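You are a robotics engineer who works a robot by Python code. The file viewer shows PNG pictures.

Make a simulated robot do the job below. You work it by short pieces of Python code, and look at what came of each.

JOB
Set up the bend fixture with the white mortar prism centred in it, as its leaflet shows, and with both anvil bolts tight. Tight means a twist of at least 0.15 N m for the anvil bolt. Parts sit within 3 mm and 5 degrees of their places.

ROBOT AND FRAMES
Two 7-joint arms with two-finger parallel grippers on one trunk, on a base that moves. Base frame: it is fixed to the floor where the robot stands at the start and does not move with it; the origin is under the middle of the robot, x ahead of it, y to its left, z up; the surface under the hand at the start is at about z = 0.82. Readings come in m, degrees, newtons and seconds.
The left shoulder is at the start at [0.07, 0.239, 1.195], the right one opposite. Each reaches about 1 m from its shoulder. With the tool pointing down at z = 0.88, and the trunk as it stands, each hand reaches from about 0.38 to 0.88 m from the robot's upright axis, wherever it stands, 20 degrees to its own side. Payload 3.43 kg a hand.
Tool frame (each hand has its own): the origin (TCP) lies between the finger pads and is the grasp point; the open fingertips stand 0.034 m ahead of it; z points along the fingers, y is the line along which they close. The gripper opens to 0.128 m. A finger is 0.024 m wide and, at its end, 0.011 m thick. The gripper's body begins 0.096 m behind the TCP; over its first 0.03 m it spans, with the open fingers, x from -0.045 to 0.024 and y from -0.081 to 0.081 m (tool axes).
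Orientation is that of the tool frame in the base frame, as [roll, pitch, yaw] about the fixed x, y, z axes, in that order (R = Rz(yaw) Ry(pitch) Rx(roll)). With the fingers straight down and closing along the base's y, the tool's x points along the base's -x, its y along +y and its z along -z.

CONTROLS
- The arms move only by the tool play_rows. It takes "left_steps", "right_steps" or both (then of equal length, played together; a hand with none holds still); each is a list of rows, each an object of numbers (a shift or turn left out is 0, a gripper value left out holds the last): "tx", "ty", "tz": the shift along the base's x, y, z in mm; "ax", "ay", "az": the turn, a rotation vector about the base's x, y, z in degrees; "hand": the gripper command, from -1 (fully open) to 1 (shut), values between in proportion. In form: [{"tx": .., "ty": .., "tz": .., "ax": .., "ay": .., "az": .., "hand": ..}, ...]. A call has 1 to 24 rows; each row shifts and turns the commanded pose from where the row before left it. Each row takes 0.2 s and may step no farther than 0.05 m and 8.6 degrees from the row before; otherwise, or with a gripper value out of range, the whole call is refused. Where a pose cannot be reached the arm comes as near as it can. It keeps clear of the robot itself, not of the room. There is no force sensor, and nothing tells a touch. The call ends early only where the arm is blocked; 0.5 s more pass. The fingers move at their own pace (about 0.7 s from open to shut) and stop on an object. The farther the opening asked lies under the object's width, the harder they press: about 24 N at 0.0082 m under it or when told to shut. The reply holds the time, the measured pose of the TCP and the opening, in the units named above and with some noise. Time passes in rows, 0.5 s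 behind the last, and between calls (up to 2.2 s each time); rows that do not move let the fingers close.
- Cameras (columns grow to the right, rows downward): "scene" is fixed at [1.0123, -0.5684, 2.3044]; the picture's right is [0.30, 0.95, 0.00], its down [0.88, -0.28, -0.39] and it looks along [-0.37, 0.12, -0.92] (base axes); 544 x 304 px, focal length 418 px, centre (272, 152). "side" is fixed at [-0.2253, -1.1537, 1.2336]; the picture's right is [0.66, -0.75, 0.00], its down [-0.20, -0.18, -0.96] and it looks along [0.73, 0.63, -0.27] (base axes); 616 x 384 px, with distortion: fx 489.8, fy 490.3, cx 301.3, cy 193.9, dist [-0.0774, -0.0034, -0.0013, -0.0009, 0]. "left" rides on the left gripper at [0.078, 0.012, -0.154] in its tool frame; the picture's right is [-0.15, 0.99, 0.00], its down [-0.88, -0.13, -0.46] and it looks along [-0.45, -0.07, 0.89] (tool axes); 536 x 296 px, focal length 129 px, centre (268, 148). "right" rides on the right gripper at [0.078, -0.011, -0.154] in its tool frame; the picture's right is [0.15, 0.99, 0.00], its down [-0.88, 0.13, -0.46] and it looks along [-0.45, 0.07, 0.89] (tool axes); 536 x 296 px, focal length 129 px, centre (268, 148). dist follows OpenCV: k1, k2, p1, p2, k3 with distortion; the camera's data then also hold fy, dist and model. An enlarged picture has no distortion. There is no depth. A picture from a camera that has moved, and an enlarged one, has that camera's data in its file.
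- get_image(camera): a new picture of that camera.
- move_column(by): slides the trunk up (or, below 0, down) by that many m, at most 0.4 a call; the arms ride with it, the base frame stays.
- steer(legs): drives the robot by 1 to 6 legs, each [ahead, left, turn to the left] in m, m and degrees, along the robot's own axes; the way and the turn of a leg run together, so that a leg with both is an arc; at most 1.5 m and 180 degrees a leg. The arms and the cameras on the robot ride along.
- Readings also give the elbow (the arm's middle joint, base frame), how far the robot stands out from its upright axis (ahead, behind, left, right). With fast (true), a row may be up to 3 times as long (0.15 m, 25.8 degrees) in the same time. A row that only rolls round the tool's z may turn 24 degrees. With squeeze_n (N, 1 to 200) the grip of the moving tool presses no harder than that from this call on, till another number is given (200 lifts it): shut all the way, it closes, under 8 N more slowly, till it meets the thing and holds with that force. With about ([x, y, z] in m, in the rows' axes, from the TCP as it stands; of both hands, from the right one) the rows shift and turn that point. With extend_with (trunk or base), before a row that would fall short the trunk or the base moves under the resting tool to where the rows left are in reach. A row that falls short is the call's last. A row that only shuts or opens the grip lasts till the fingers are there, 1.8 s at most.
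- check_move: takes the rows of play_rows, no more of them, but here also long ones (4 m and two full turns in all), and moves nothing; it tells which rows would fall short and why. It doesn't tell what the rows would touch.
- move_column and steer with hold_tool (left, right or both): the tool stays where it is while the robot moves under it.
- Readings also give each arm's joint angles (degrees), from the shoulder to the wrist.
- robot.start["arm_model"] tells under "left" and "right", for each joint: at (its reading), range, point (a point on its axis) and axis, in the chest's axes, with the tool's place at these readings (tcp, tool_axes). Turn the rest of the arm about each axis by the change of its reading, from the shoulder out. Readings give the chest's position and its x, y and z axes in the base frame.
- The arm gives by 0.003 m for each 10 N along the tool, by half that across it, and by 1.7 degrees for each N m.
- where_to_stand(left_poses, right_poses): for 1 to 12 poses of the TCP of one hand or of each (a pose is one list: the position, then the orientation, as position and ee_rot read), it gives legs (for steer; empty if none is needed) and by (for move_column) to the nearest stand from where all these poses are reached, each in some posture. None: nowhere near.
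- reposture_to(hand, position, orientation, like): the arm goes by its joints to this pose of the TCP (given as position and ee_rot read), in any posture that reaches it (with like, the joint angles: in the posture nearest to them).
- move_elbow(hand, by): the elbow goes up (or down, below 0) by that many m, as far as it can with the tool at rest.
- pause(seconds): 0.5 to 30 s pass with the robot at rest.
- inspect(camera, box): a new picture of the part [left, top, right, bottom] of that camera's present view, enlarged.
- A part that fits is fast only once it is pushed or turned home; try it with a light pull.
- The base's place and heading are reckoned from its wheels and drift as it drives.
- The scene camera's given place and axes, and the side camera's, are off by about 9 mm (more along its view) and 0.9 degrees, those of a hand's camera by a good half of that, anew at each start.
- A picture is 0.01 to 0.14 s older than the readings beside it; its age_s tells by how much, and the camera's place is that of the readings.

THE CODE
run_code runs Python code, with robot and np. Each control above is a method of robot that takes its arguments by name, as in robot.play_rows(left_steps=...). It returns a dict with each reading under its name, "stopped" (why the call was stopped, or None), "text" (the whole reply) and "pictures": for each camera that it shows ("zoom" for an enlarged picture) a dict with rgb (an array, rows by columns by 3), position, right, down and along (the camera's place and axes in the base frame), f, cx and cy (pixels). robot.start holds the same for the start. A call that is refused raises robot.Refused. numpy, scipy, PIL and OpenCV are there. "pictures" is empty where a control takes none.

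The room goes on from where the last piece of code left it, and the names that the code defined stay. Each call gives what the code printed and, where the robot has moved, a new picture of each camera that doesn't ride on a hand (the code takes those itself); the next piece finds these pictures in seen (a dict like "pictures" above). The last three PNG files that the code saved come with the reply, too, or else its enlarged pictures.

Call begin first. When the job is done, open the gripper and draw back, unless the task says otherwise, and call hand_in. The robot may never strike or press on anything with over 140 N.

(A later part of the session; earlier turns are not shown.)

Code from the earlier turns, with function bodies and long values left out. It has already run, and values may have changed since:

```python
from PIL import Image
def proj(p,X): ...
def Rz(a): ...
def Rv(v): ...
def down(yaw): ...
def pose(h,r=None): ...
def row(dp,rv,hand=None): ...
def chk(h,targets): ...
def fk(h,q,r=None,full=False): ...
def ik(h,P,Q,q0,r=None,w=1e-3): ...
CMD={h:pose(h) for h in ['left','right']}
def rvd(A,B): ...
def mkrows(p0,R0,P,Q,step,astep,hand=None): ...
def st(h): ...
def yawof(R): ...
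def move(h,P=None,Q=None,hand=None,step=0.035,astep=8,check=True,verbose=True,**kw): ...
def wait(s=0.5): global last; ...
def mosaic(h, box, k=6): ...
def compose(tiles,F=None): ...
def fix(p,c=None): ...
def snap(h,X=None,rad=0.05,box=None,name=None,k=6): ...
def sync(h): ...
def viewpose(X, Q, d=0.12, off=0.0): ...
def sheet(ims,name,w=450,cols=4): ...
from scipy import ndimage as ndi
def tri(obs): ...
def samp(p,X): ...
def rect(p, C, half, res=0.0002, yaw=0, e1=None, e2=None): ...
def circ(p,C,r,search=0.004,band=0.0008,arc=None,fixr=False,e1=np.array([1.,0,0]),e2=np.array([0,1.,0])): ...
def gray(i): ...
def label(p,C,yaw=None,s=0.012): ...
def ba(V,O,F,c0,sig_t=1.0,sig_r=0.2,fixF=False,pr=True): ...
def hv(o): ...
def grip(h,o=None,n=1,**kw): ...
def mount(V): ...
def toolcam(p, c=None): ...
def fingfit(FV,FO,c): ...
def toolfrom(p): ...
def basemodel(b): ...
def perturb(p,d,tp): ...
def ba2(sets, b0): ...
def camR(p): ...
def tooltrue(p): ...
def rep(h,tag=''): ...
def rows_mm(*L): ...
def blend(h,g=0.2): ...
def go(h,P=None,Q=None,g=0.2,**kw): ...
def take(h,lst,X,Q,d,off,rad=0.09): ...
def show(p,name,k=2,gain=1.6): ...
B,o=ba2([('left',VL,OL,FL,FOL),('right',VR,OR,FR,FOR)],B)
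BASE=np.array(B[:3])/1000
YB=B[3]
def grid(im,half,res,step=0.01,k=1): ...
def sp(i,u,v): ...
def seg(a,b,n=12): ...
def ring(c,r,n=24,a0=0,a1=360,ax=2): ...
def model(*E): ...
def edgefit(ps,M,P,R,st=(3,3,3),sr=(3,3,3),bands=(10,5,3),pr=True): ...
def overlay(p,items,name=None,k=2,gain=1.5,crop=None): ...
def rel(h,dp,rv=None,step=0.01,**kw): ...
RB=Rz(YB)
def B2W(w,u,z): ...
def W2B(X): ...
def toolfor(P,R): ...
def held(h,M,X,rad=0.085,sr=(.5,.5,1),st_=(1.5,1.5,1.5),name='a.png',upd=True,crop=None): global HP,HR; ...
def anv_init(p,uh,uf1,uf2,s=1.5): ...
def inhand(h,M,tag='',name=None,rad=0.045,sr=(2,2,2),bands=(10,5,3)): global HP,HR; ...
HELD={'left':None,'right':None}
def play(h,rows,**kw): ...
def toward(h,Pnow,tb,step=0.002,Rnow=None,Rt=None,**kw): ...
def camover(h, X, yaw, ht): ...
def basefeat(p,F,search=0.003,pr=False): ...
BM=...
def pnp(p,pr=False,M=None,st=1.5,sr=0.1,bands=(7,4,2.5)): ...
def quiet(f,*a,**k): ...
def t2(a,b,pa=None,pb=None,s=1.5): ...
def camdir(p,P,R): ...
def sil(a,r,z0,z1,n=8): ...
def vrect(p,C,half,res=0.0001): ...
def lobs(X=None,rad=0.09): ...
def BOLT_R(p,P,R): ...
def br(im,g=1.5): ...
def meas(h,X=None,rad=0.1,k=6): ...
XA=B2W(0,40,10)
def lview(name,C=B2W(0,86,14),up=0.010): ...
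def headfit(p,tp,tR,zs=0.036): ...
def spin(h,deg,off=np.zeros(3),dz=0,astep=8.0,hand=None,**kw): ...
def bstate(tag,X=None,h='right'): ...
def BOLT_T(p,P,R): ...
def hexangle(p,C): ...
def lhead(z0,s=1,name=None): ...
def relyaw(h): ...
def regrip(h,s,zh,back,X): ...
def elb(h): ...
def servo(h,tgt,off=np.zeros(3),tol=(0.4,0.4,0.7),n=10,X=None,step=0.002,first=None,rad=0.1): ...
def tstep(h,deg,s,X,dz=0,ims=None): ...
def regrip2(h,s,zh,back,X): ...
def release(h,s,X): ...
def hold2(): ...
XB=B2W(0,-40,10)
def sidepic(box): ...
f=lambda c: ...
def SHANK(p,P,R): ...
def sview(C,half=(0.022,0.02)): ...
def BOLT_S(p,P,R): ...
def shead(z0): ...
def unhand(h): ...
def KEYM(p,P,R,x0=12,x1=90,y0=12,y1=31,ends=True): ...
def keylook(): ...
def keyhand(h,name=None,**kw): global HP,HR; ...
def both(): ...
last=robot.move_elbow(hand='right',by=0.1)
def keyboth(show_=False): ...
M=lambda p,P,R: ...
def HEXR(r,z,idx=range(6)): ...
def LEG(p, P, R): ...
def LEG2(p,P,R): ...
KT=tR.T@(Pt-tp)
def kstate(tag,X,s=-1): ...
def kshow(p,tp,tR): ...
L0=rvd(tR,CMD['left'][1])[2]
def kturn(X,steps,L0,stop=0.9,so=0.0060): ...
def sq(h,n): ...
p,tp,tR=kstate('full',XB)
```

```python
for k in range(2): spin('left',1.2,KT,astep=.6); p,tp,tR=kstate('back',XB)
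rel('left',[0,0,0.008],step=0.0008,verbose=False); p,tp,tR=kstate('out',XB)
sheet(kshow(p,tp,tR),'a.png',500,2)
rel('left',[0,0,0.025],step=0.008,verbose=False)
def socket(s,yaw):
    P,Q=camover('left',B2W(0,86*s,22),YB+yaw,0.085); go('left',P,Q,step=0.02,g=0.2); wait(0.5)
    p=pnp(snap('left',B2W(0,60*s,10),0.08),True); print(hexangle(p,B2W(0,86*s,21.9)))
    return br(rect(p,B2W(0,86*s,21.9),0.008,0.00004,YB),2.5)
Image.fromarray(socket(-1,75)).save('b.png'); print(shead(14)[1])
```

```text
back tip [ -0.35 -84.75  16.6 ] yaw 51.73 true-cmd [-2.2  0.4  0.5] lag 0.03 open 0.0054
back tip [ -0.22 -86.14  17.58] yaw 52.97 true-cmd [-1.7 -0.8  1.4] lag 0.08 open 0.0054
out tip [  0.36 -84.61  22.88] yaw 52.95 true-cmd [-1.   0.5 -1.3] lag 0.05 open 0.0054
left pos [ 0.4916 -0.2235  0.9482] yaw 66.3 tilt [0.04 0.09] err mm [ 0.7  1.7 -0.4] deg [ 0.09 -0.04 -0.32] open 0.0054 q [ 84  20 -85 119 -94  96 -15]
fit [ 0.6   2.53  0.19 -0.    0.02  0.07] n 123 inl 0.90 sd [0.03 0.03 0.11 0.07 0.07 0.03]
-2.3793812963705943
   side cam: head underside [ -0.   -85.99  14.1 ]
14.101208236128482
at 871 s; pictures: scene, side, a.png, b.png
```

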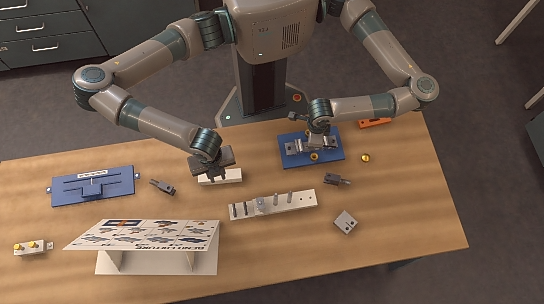

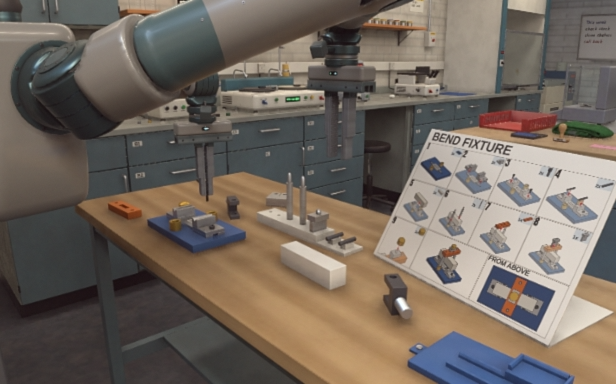

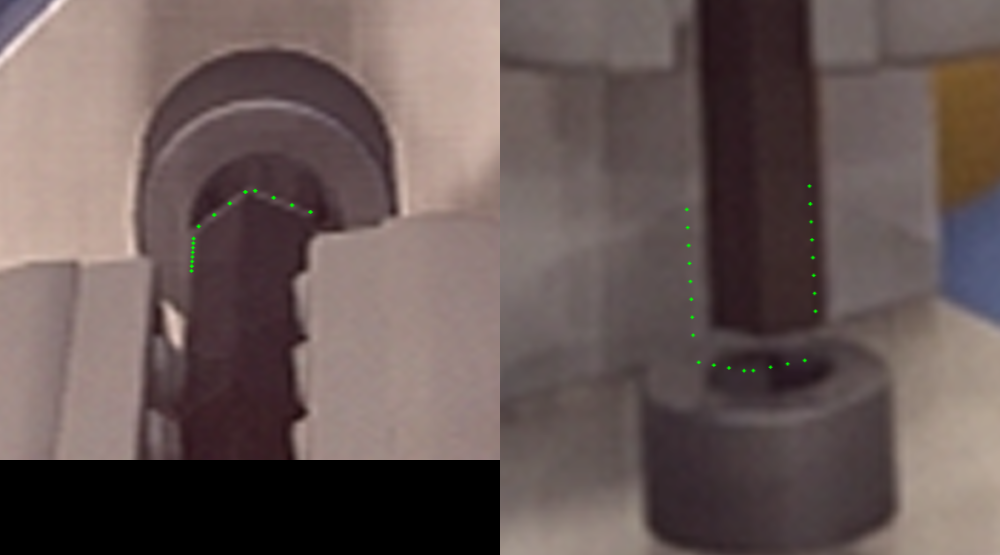

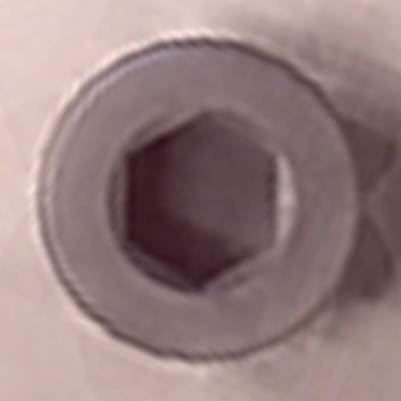

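```python
def edgescore(p,M,P,R):
    X=P+M[0]@R.T; uv=proj(p,X); tv=proj(p,X+M[1]@R.T*1e-4)-uv; tv/=np.linalg.norm(tv,axis=1)[:,None]; nv=np.stack([-tv[:,1],tv[:,0]],1)
    im=p['rgb'].astype(np.float32); g=lambda q:np.stack([ndi.map_coordinates(im[...,c],[q[:,1],q[:,0]],order=1,cval=np.nan) for c in range(3)],-1)
    return np.nansum(np.minimum(np.linalg.norm(g(uv+nv*1.2)-g(uv-nv*1.2),axis=1),15))
def pnp(p,pr=False,M=None,st=1.5,sr=0.1,bands=(7,4,2.5)):
    RB=Rz(B[3]); M=M or BM; best=None
    starts=[np.zeros(3)] if p['cam']=='side' else [np.zeros(3)]+[s*0.0017*e for e in np.eye(3) for s in(1,-1)]
    for d in starts:
        P,R=edgefit(p,M,BASE+d,RB,st=(st,st,st),sr=(sr,sr,sr),bands=bands,pr=False); sc=edgescore(p,M,P,R)
        if best is None or sc>best[0]: best=(sc,P,R)
    sc,P,R=best
    if pr: print('pnp',np.round((P-BASE)*1000,2),np.round(rvd(R,RB),2),int(sc))
    T=RB@R.T; q=dict(p); q['position']=BASE+T@(p['position']-P)
    for k in('right','down','along'): q[k]=T@p[k]
    return q
def keyin(s,yaw,X):
    Q=down(YB+yaw)
    go('left',B2W(0,86*s,58)-Q@KT,Q,step=0.02,g=0.1,verbose=False)
    go('left',B2W(0,86*s,27)-Q@KT,step=0.006,g=0.1,verbose=False); wait(0.5)
    p,tp,tR=quiet(servo,'left',(0,86*s,23.8),KT,X=X,tol=(.22,.22,.9),n=14)
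    b=W2B(tp+tR@KT); p,tp,tR=kstate('before',X); z0=(tp-CMD['left'][0])[2]
    rel('left',RB@np.array([-b[0]*.5,(86*s-b[1])*.5,20-b[2]])/1000,step=0.0006,verbose=False); p,tp,tR=kstate('down',X)
    if W2B(tp+tR@KT)[2]<21.0:
        rel('left',[0,0,(17.8-W2B(tp+tR@KT)[2])/1000],step=0.0006,verbose=False); p,tp,tR=kstate('deep',X)
    return p,tp,tR
p,tp,tR=keyin(-1,117.5,XB); L0=rvd(tR,CMD['left'][1])[2]
sheet(kshow(p,tp,tR),'a.png',500,2)
```

```text
at [ -0.17 -86.14  23.95] tilt [ 0.01 -0.07] yaw 117.38 try 8
before tip [ -0.14 -86.3   24.03] yaw 117.42 true-cmd [-1.4 -0.8  0.6] lag -0.06 open 0.0054
down tip [ -0.04 -86.26  19.54] yaw 117.41 true-cmd [-1.4 -0.7  0. ] lag -0.06 open 0.0054
deep tip [ -0.19 -86.38  18.52] yaw 117.44 true-cmd [-1.7 -0.8  0.8] lag -0.04 open 0.0054
at 889 s; pictures: scene, side, a.png
```

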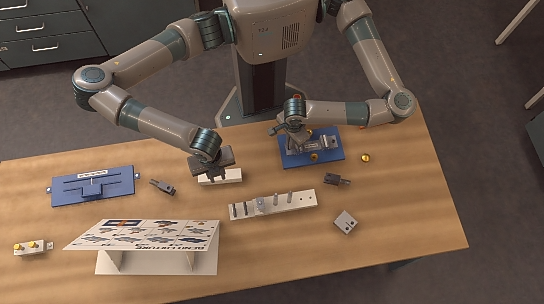

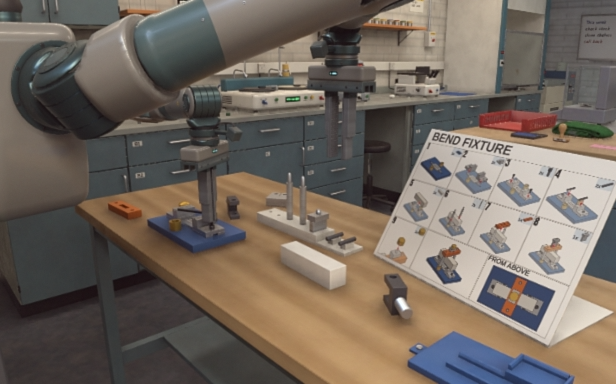

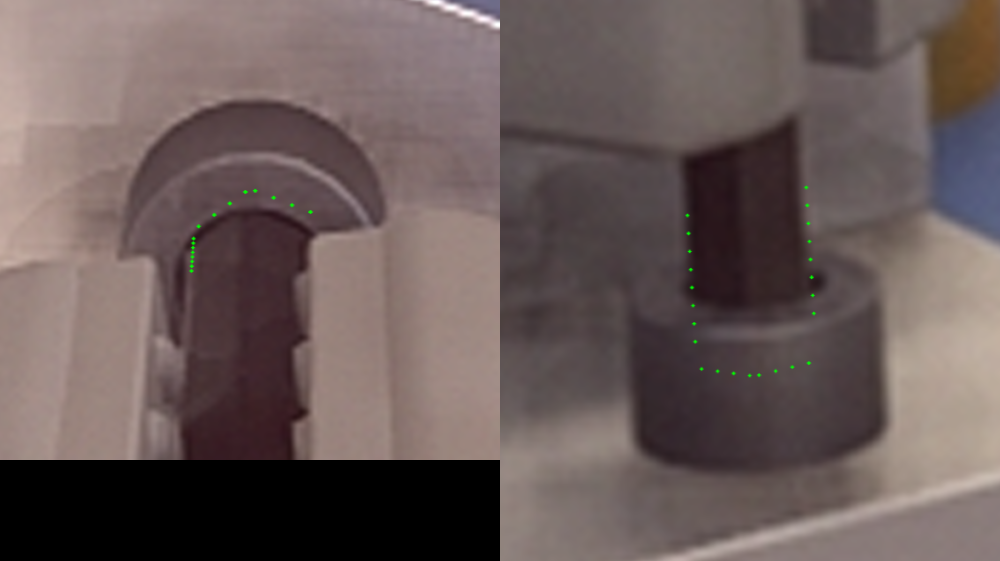

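```python
L0=-0.05
p,tp,tR=kturn(XB,[-4,-4]+[-5]*8,L0,stop=0.85,so=0.0061)
sheet(kshow(p,tp,tR),'a.png',500,2)
```

```text
turn -4 tip [ -0.09 -86.39  18.48] yaw 113.54 true-cmd [-1.5 -1.1  0.8] lag 0.06 open 0.0054
     twist ~0.06 N m
turn -4 tip [ -0.2  -86.32  18.44] yaw 109.99 true-cmd [-1.4 -1.1  0.7] lag 0.51 open 0.0055
     twist ~0.33 N m
turn -5 tip [ -0.25 -86.24  18.41] yaw 104.48 true-cmd [-1.5 -0.9  0.7] lag 0.01 open 0.0055
     twist ~0.03 N m
turn -5 tip [ -0.18 -86.22  18.41] yaw 100.02 true-cmd [-1.7 -1.   0.7] lag 0.55 open 0.0055
     twist ~0.35 N m
turn -5 tip [ -0.22 -86.13  18.38] yaw 94.91 true-cmd [-1.6 -0.7  0.6] lag 0.43 open 0.0055
     twist ~0.28 N m
turn -5 tip [ -0.31 -86.16  18.26] yaw 89.75 true-cmd [-1.7 -1.1  0.6] lag 0.27 open 0.0055
     twist ~0.19 N m
turn -5 tip [ -0.34 -86.24  18.31] yaw 84.68 true-cmd [-1.7 -1.1  0.6] lag 0.20 open 0.0056
     twist ~0.15 N m
turn -5 tip [ -0.48 -86.1   18.47] yaw 79.88 true-cmd [-1.7 -0.8  0.7] lag 0.41 open 0.006
     twist ~0.27 N m
turn -5 tip [ -0.45 -85.94  18.67] yaw 74.92 true-cmd [-1.7 -0.2  0.9] lag 0.44 open 0.006
     twist ~0.29 N m
turn -5 tip [ -0.64 -85.82  18.61] yaw 69.76 true-cmd [-1.9 -0.2  0.8] lag 0.29 open 0.0065
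     twist ~0.20 N m
at 908 s; pictures: scene, side, a.png
```

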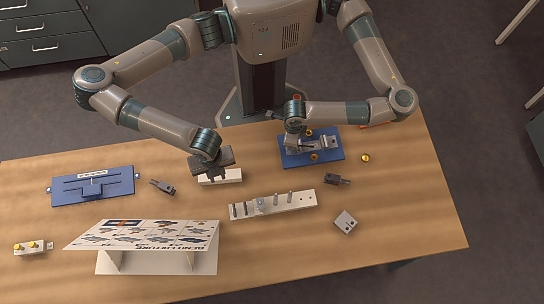

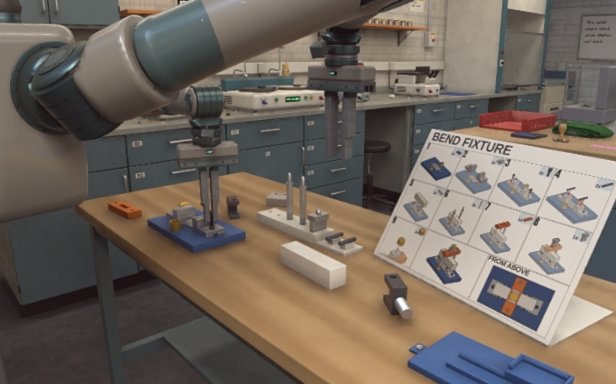

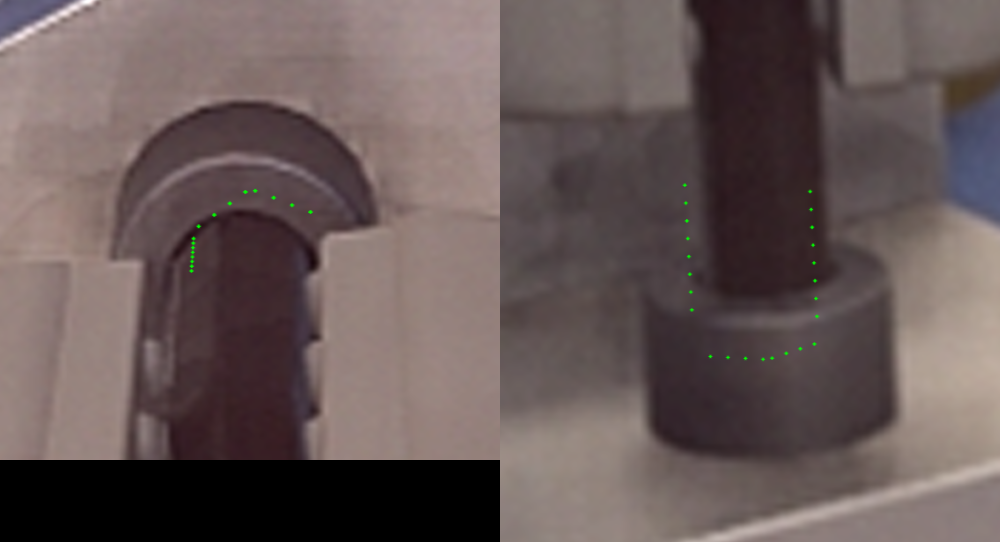

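```python
p,tp,tR=kturn(XB,[-3]*10,L0,stop=1.1,so=0.0077)
def keyout(X):
    for k in range(12):
        if last['left_opening']<=0.0055: break
        spin('left',1.5,KT,astep=.5); wait(0.5); print('back',last['left_opening'])
    spin('left',1.5,KT,astep=.5); p,tp,tR=kstate('eased',X)
    rel('left',[0,0,0.009],step=0.0008,verbose=False); return kstate('out',X)
HELD['left']=0.0066
p,tp,tR=keyout(XB); HELD['left']=0.0055
sheet(kshow(p,tp,tR),'a.png',500,2)
```

```text
turn -3 tip [ -0.8  -85.9   18.34] yaw 66.90 true-cmd [-2.1 -0.6  0.6] lag 0.42 open 0.0067
     twist ~0.28 N m
turn -3 tip [ -1.12 -85.78  18.46] yaw 63.97 true-cmd [-2.3 -0.2  0.7] lag 0.50 open 0.0074
     twist ~0.32 N m
turn -3 tip [ -1.45 -85.72  18.39] yaw 60.91 true-cmd [-2.8 -0.1  0.6] lag 0.44 open 0.0082
     twist ~0.29 N m
back 0.0078
back 0.0072
back 0.0066
back 0.0063
back 0.006
back 0.0056
back 0.0055
eased tip [ -0.18 -86.75  18.33] yaw 71.96 true-cmd [-1.  -1.5  0.6] lag -0.52 open 0.0055
out tip [  1.14 -86.92  27.65] yaw 72.52 true-cmd [-0.  -1.6  0.9] lag 0.04 open 0.0055
at 928 s; pictures: scene, side, a.png
```

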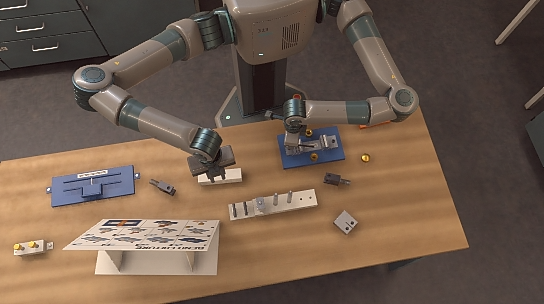

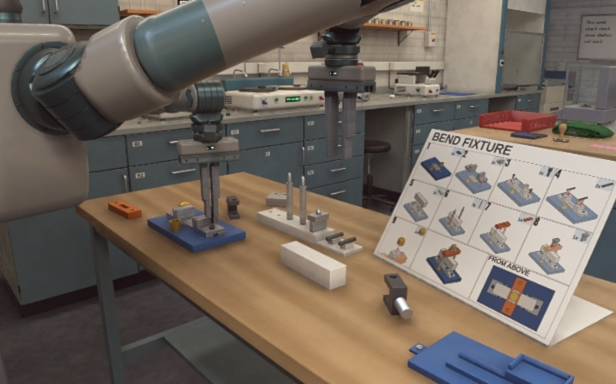

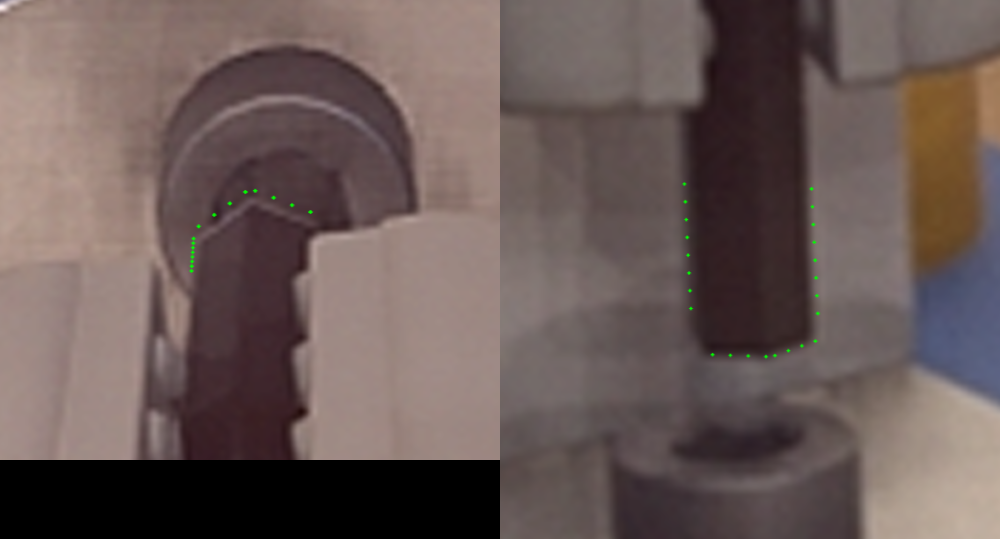

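```python
def retip(p,tp,tR):
    global KT
    s,_=sview(B2W(0,-86,28)); Pt,Rt=edgefit([p,s],LEG2,tp+tR@KT,tR,st=(1,1,1),sr=(.3,.3,.1),bands=(4,2.5,2))
    KT=tR.T@(Pt-tp); print('KT',KT*1000); return [overlay(p,[(LEG2,Pt,Rt)],None,k=6,gain=2,crop=200),overlay(s,[(LEG2,Pt,Rt)],None,k=8,gain=1.6,crop=200)]
ims=retip(p,tp,tR)
rel('left',[0,0,0.025],step=0.008,verbose=False)
ims.append(socket(-1,75)); print(shead(14)[1]); sheet(ims,'a.png',450,3)
```

```text
fit [ 0.51  0.89 -0.36  0.02  0.03 -0.01] n 48 inl 0.92 sd [0.07 0.08 0.12 0.3  0.29 0.1 ]
KT [ 5.0717  0.2061 48.0635]
left pos [ 0.4911 -0.2271  0.9527] yaw 66.5 tilt [-0.41  0.07] err mm [ 0.2 -1.9  4.1] deg [ 0.07  0.41 -0.12] open 0.0055 q [ 86  20 -86 118 -92  94 -15]
pnp [ 0.15 -0.36  0.28] [-0.    0.05 -0.03] 1778
17.658916803403468
   side cam: head underside [  0.   -85.99  14.1 ]
14.09627347902953
at 931 s; pictures: scene, side, a.png
```

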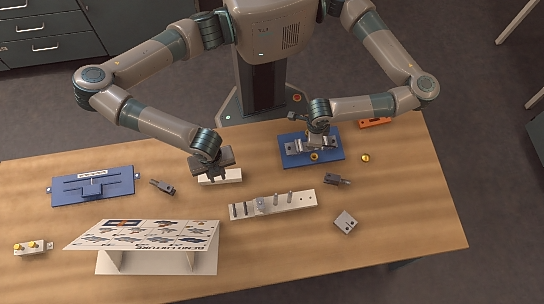

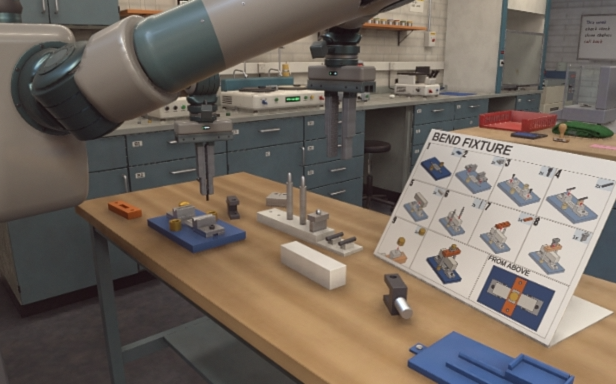

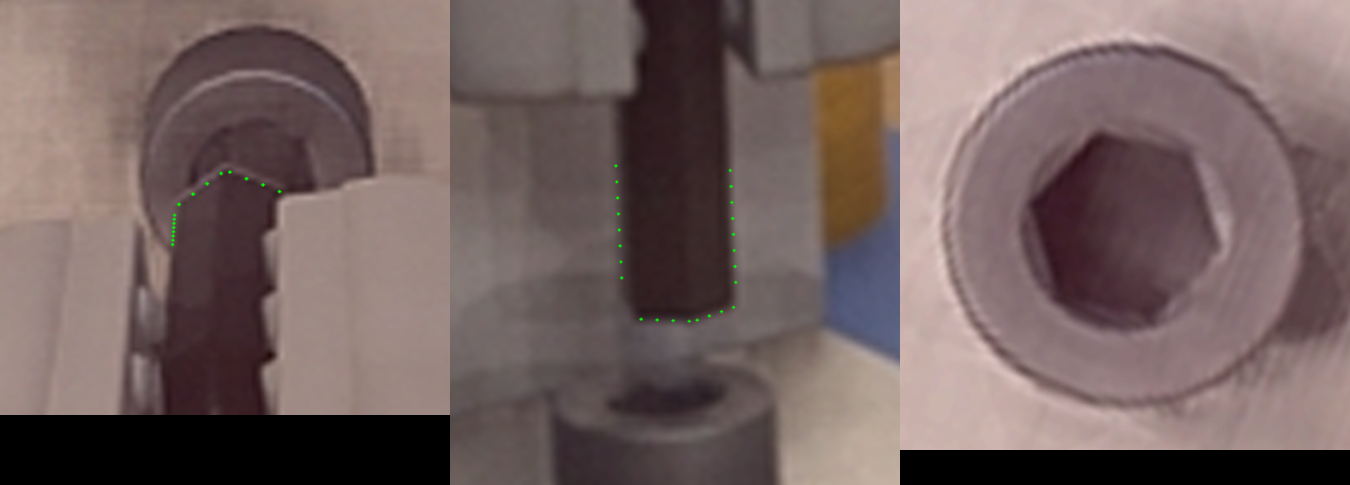

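```python
KT=np.array([0.0055,0.00025,0.0478]); Q=down(YB+95)
go('left',B2W(0,-86,50)-Q@KT,Q,step=0.02,g=0.1,verbose=False); go('left',B2W(0,-86,29)-Q@KT,step=0.006,g=0.1,verbose=False)
p,tp,tR=kstate('hover',XB); ims=retip(p,tp,tR)
rel('left',[0,0,0.035],step=0.012,verbose=False)
sheet(ims,'a.png',450,2)
Q=down(YB+240.5); print(chk('left',[(B2W(0,0,110),down(YB+170)),(B2W(0,86,110),Q)]))
```

```text
hover tip [ -0.02 -86.96  30.23] yaw 94.91 true-cmd [ 0.1 -0.6  0.9] lag -0.07 open 0.0055
fit [-0.09 -0.17  0.09 -0.06 -0.07  0.  ] n 52 inl 1.00 sd [0.06 0.07 0.11 0.3  0.29 0.1 ]
KT [ 5.6766  0.3251 47.7154]
every row is in reach
at 936 s; pictures: scene, side, a.png
```

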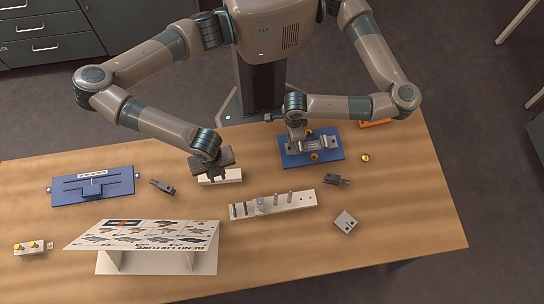

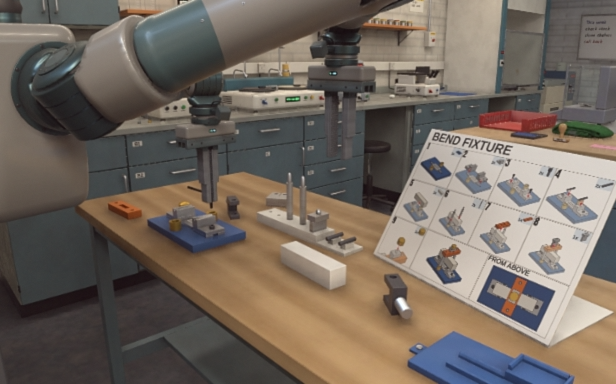

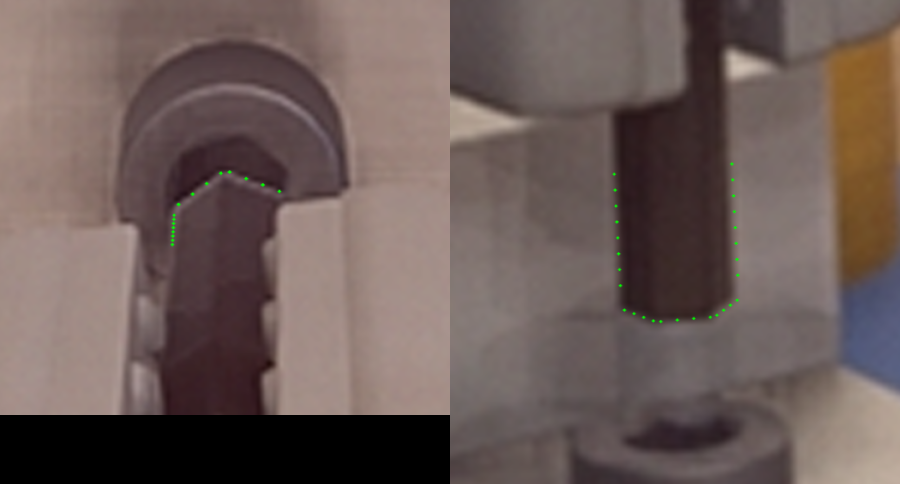

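```python
p,tp,tR=keyin(1,120.5,XA); L0=rvd(tR,CMD['left'][1])[2]
sheet(kshow(p,tp,tR),'a.png',500,2)
```

```text
at [ 0.04 85.74 24.16] tilt [0.15 0.27] yaw 120.60 try 4
before tip [ 0.04 85.75 24.15] yaw 120.60 true-cmd [-0.1 -0.5  0.9] lag 0.09 open 0.0055
down tip [ 0.13 85.89 21.69] yaw 120.56 true-cmd [ 0.1 -0.3  2.6] lag 0.05 open 0.0055
at 948 s; pictures: scene, side, a.png
```

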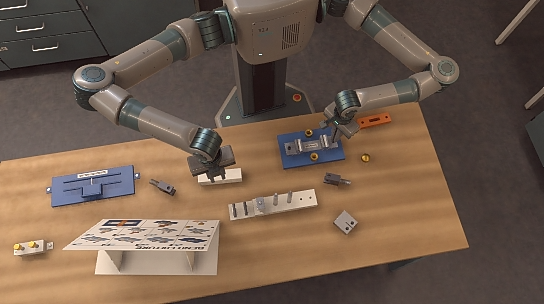

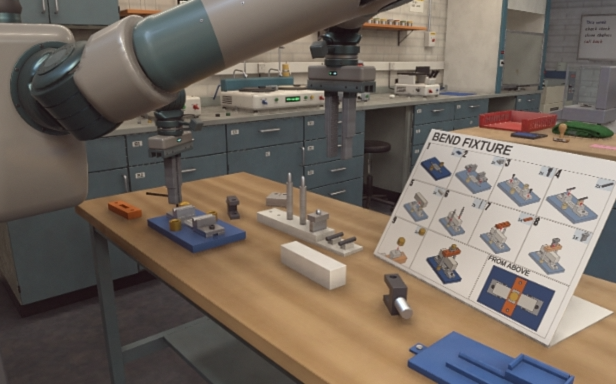

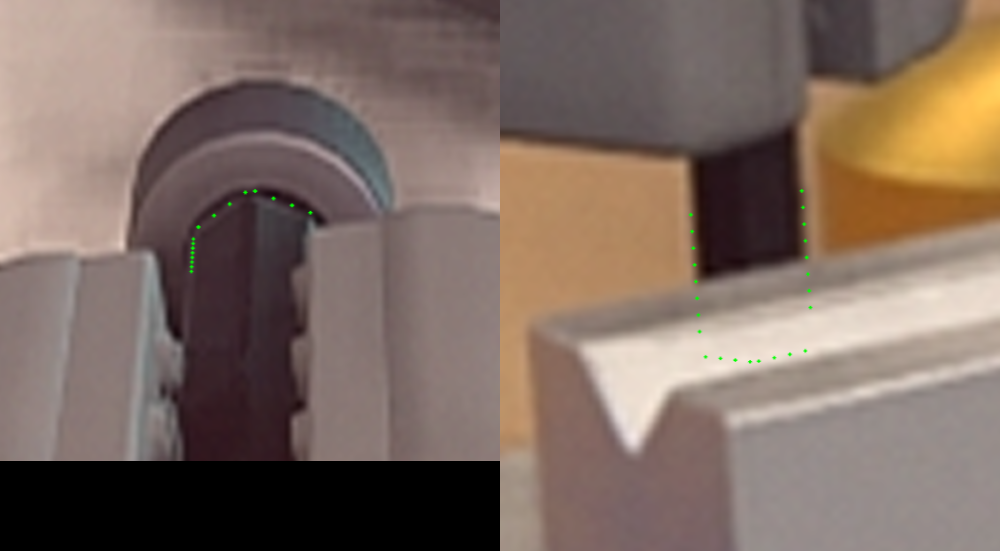

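```python
def headxy(p,s):
    def M(p,P,R):
        a=camdir(p,P,R); return model(ring([0,0,0],6.5,24,a-75,a+75),ring([0,0,7.8],6.3,16,a-55,a+55))
    P,R=edgefit(p,M,B2W(0,86*s,14),RB,st=(.7,.7,.02),sr=(.01,.01,.01),bands=(3,2),pr=False); return W2B(P),M,P,R
print('head',headxy(p,1)[0])
rel('left',[0,0,0.005],step=0.001,verbose=False); p,tp,tR=kstate('up',XA)
hb,M,P,R=headxy(p,1); print('head',hb)
Pt,Rt=edgefit(p,LEG2,tp+tR@KT,tR,st=(1,1,.05),sr=(.05,.05,.05),bands=(3,2)); print('tip in tool',tR.T@(Pt-tp)*1000)
sheet([overlay(p,[(LEG2,Pt,Rt),(M,P,R)],None,k=6,gain=2,crop=120),overlay(p,[(LEG2,tp+tR@KT,tR)],None,k=6,gain=2,crop=200)],'a.png',600,2)
```

```text
head [ 0.0121 85.9834 13.9998]
up tip [-0.07 86.07 24.86] yaw 120.60 true-cmd [-0.2 -0.3  0.8] lag 0.08 open 0.0055
head [ 0.0369 85.9889 13.9998]
fit [-0.08  0.4   0.    0.   -0.   -0.  ] n 24 inl 0.79 sd [0.07 0.07 0.05 0.05 0.05 0.05]
tip in tool [ 5.2739  0.2508 47.7169]
at 950 s; pictures: scene, side, a.png
```

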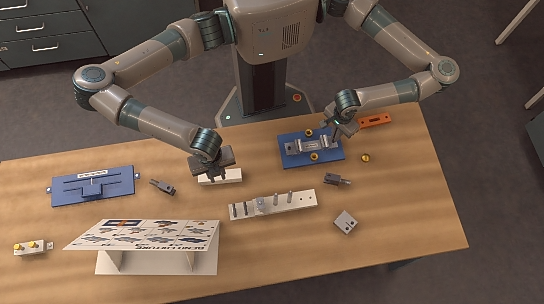

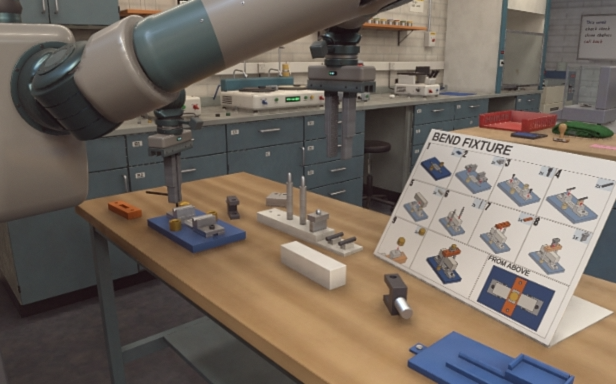

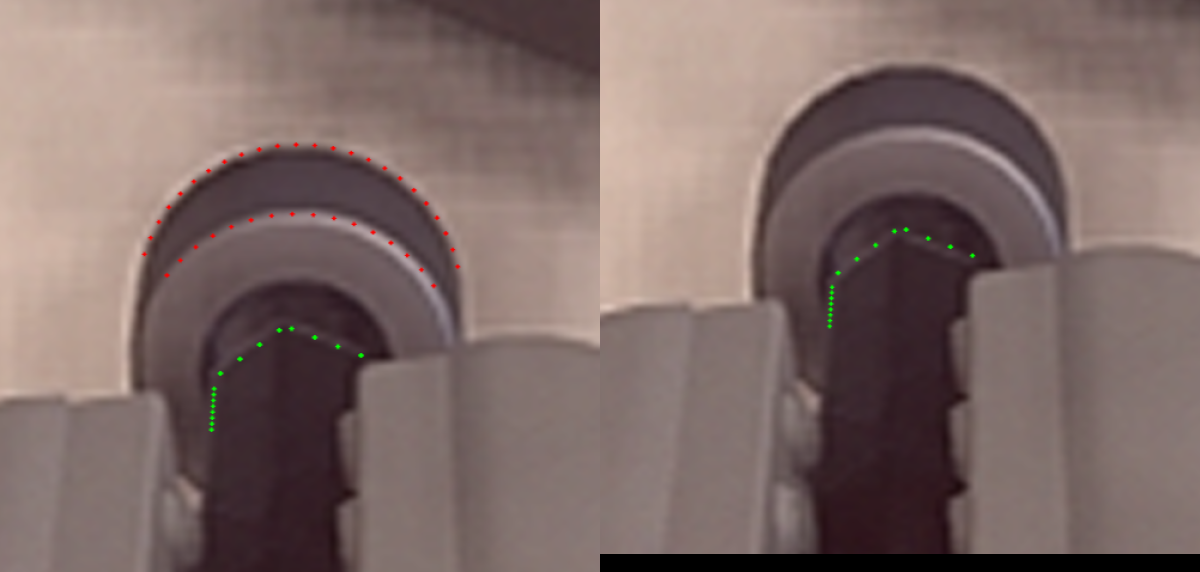

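```python
KT=np.array([0.0054,0.0001,0.0477])
p,tp,tR=quiet(servo,'left',(0,86,23.6),KT,X=XA,tol=(.2,.2,.9),n=14)
b=W2B(tp+tR@KT); rel('left',RB@np.array([-b[0]*.5,(86-b[1])*.5,20.2-b[2]])/1000,step=0.0006,verbose=False); p,tp,tR=kstate('down',XA)
for d in(2.5,-5,2.5):
    if W2B(tp+tR@KT)[2]<21.1: break
    spin('left',d,KT,astep=.7); p,tp,tR=kstate('wiggle',XA)
if W2B(tp+tR@KT)[2]<21.1:
    rel('left',[0,0,(17.8-W2B(tp+tR@KT)[2])/1000],step=0.0006,verbose=False); p,tp,tR=kstate('deep',XA)
sheet(kshow(p,tp,tR),'a.png',500,2)
```

```text
at [ 0.01 86.02 24.04] tilt [0.13 0.26] yaw 120.60 try 1
down tip [ 0.06 85.86 19.89] yaw 120.61 true-cmd [-0.1 -0.7  0.4] lag 0.10 open 0.0055
deep tip [-0.07 85.95 17.96] yaw 120.61 true-cmd [-0.2 -0.5  0.6] lag 0.09 open 0.0055
at 955 s; pictures: scene, side, a.png
```

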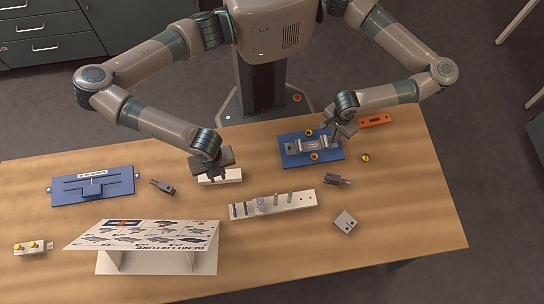

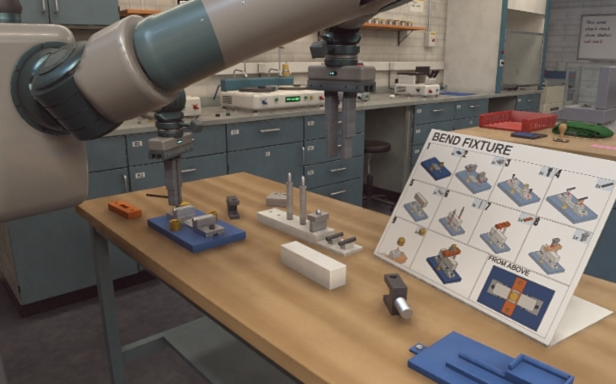

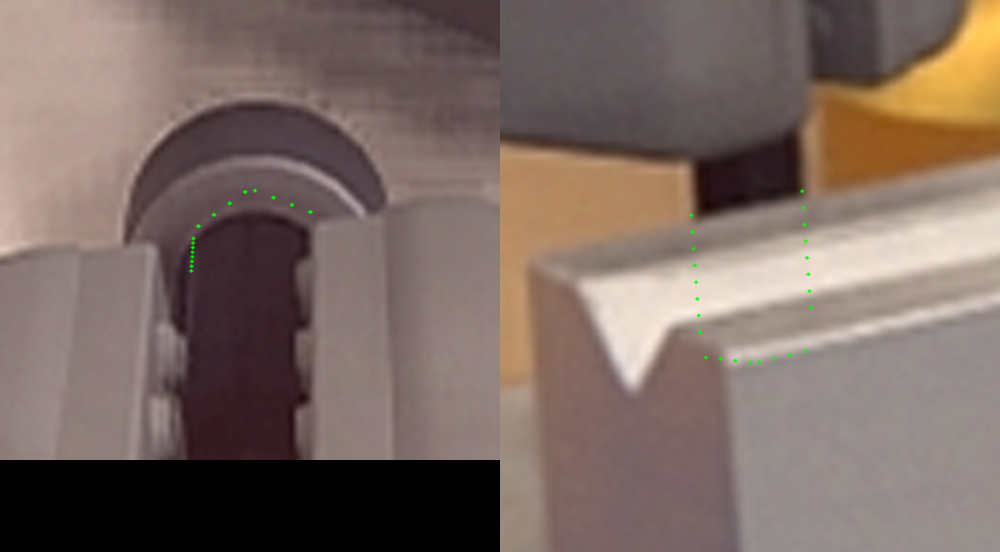

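```python
L0=0.09
p,tp,tR=kturn(XA,[-4,-4]+[-5]*14,L0,stop=1.0,so=0.0064)
sheet(kshow(p,tp,tR),'a.png',500,2)
```

```text
turn -4 tip [-0.04 85.97 18.04] yaw 116.69 true-cmd [-0.3 -0.4  0.6] lag 0.18 open 0.0055
     twist ~0.05 N m
turn -4 tip [-0.05 86.03 18.04] yaw 112.75 true-cmd [-0.3 -0.4  0.6] lag 0.24 open 0.0056
     twist ~0.09 N m
turn -5 tip [-0.05 86.01 18.07] yaw 107.57 true-cmd [-0.4 -0.3  0.7] lag 0.06 open 0.0056
     twist ~-0.02 N m
turn -5 tip [-0.14 85.97 18.04] yaw 102.50 true-cmd [-0.3 -0.2  0.6] lag -0.01 open 0.0056
     twist ~-0.06 N m
turn -5 tip [-0.12 86.01 18.06] yaw 97.58 true-cmd [-0.4 -0.1  0.6] lag 0.07 open 0.006
     twist ~-0.01 N m
turn -5 tip [-0.08 86.03 18.  ] yaw 92.74 true-cmd [-0.3 -0.3  0.6] lag 0.22 open 0.006
     twist ~0.08 N m
turn -5 tip [-0.09 86.04 18.01] yaw 87.59 true-cmd [-0.3 -0.2  0.6] lag 0.07 open 0.006
     twist ~-0.01 N m
turn -5 tip [-0.13 86.06 18.04] yaw 83.02 true-cmd [-0.5 -0.2  0.6] lag 0.51 open 0.0057
     twist ~0.25 N m
turn -5 tip [-0.18 86.09 18.04] yaw 78.10 true-cmd [-0.5 -0.2  0.6] lag 0.58 open 0.0057
     twist ~0.29 N m
turn -5 tip [-0.39 86.2  18.05] yaw 72.84 true-cmd [-0.5 -0.2  0.7] lag 0.33 open 0.0064
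     twist ~0.14 N m
at 974 s; pictures: scene, side, a.png
```

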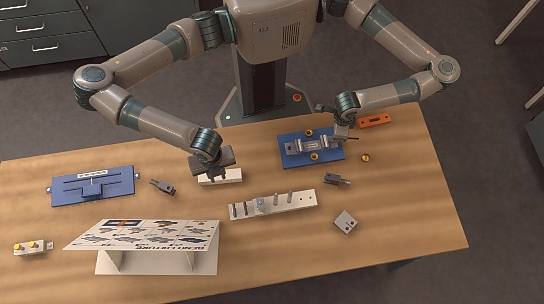

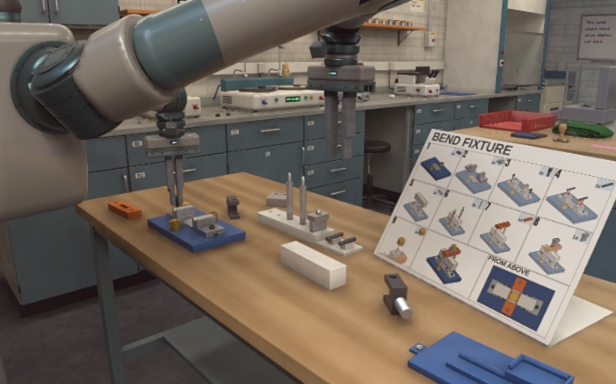

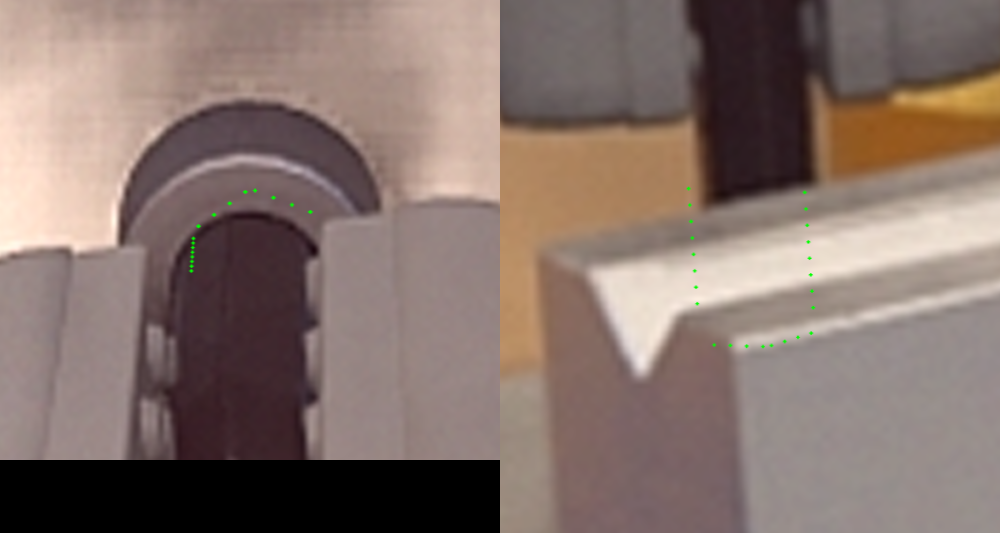

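```python
HELD['left']=0.0068
p,tp,tR=kturn(XA,[-2.5]*14,L0,stop=1.2,so=0.0080)
def keyout(X):
    for k in range(12):
        if last['left_opening']<=0.0057: break
        spin('left',1.5,KT,astep=.5); wait(0.5); print('back',last['left_opening'],end=' ')
    spin('left',1.5,KT,astep=.5); p,tp,tR=kstate('eased',X)
    rel('left',[0,0,0.009],step=0.0008,verbose=False); return kstate('out',X)
p,tp,tR=keyout(XA); HELD['left']=0.0055
sheet(kshow(p,tp,tR),'a.png',500,2)
rel('left',[0,0,0.006],step=0.002,verbose=False)
ls=[]
for k in range(8):
    spin('left',-2.5,KT,astep=1.0); wait(0.5); p,tp,tR=meas('left',XA); ls.append(rvd(tR,CMD['left'][1])[2])
print('free lags',np.round(ls,2),np.mean(ls))
```

```text
turn -2.5 tip [-0.41 86.24 18.09] yaw 70.55 true-cmd [-0.7 -0.1  0.7] lag 0.53 open 0.0065
     twist ~0.26 N m
turn -2.5 tip [-0.47 86.24 18.02] yaw 68.17 true-cmd [-0.8  0.1  0.6] lag 0.66 open 0.0066
     twist ~0.33 N m
turn -2.5 tip [-0.51 86.27 18.07] yaw 65.29 true-cmd [-0.9  0.   0.7] lag 0.28 open 0.0068
     twist ~0.11 N m
turn -2.5 tip [-0.85 86.3  18.04] yaw 62.73 true-cmd [-1.   0.2  0.6] lag 0.22 open 0.0072
     twist ~0.07 N m
turn -2.5 tip [-1.2  86.32 18.01] yaw 60.25 true-cmd [-1.1  0.1  0.6] lag 0.23 open 0.0079
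     twist ~0.08 N m
turn -2.5 tip [-1.48 86.36 17.99] yaw 57.81 true-cmd [-1.3  0.1  0.6] lag 0.30 open 0.0082
     twist ~0.12 N m
back 0.0078 back 0.007 back 0.0061 back 0.006 back 0.0056 eased tip [-0.16 85.27 18.15] yaw 66.13 true-cmd [-0.  -0.6  0.7] lag -0.39 open 0.0055
out tip [-0.31 85.32 18.46] yaw 66.15 true-cmd [-0.1 -0.6 -8. ] lag -0.37 open 0.0054
Traceback (most recent call last):
  File "code99", line 14, in <module>
    spin('left',-2.5,KT,astep=1.0); wait(0.5); p,tp,tR=meas('left',XA); ls.append(rvd(tR,CMD['left'][1])[2])
    ~~~~^^^^^^^^^^^^^^^^^^^^^^^^^^
  File "code58", line 5, in spin
    play(h,rows,**kw)
    ~~~~^^^^^^^^^^^^^
  File "code35", line 6, in play
    if HELD[h] is not None and abs(last[h+'_opening']-HELD[h])>0.003: raise RuntimeError('grip changed: %s'%last[h+'_opening'])
                                                                      ^^^^^^^^^^^^^^^^^^^^^^^^^^^^^^^^^^^^^^^^^^^^^^^^^^^^^^^^^
RuntimeError: grip changed: 0.009
at 1006 s; pictures: scene, side, a.png
```

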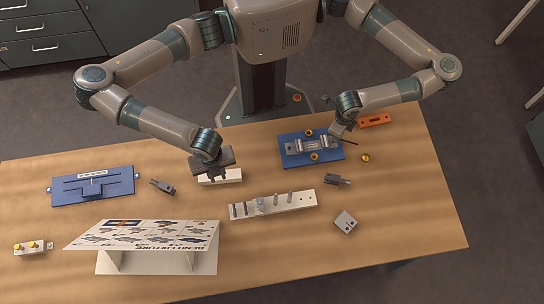

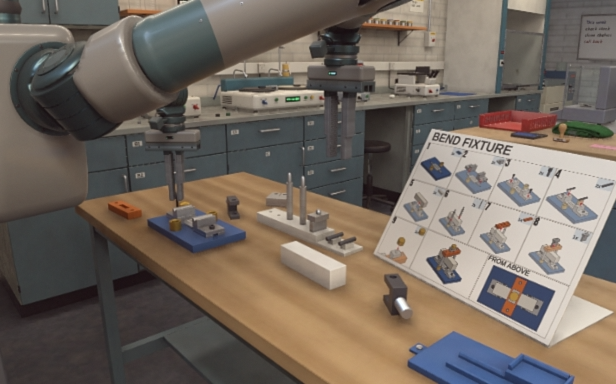

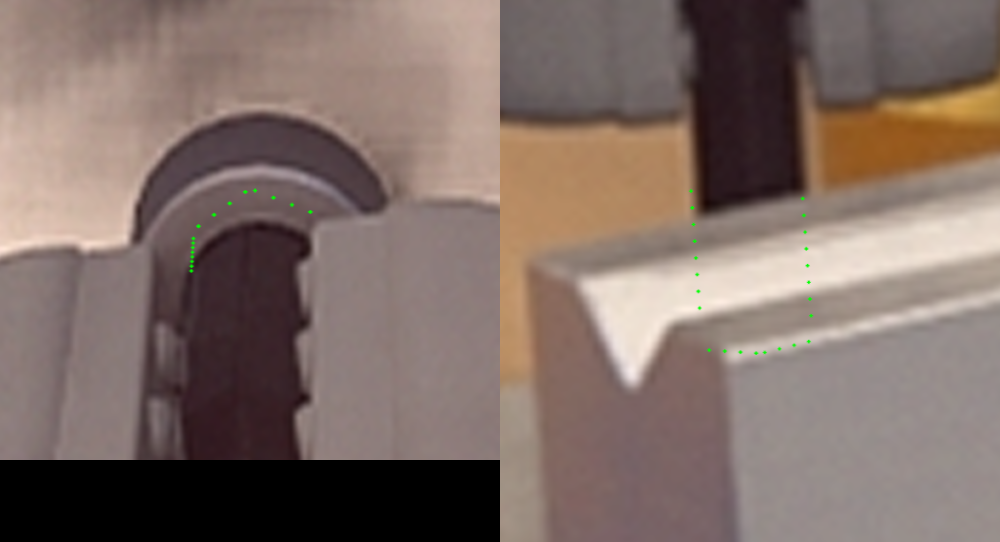

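```python
print(ls); st('left')
pw=snap('left',XA,0.1); p=pnp(pw,True); tp,tR=tooltrue(p); print('tool in base',W2B(tp),'tip',W2B(tp+tR@KT),'yaw',yawof(tR)-YB,'true-cmd',(tp-CMD['left'][0])*1000)
overlay(p,[(BM,BASE,RB)],'a.png',k=1)
s=sidepic([145,170,250,256]); overlay(s,[(BM,BASE,RB)],'b.png',k=2)
s=sidepic([155,180,210,216]); show(s,'c.png',1.5)
```

```text
[np.float64(0.17038793309200706), np.float64(0.42030138320804283), np.float64(0.49318692231827804), np.float64(0.7013393884298705), np.float64(0.6540497476028712), np.float64(0.6667662559101251), np.float64(0.6455691676147717)]
left pos [ 0.4756 -0.1195  0.9198] yaw 39.0 tilt [-0.75 -0.35] err mm [-1.   1.1 -2. ] deg [-0.32  0.82  0.86] open 0.009 q [ 84  35 -89 128 -95  91 -48]
pnp [ 0.95 -0.04  0.16] [ 0.08 -0.03 -0.05] 1993
tool in base [ 2.9185 91.1014 77.5715] tip [-1.3458 86.897  29.9417] yaw 47.41354873058256 true-cmd [-0.7924  1.1583 -2.5391]
at 1006 s; pictures: a.png, b.png, c.png
```

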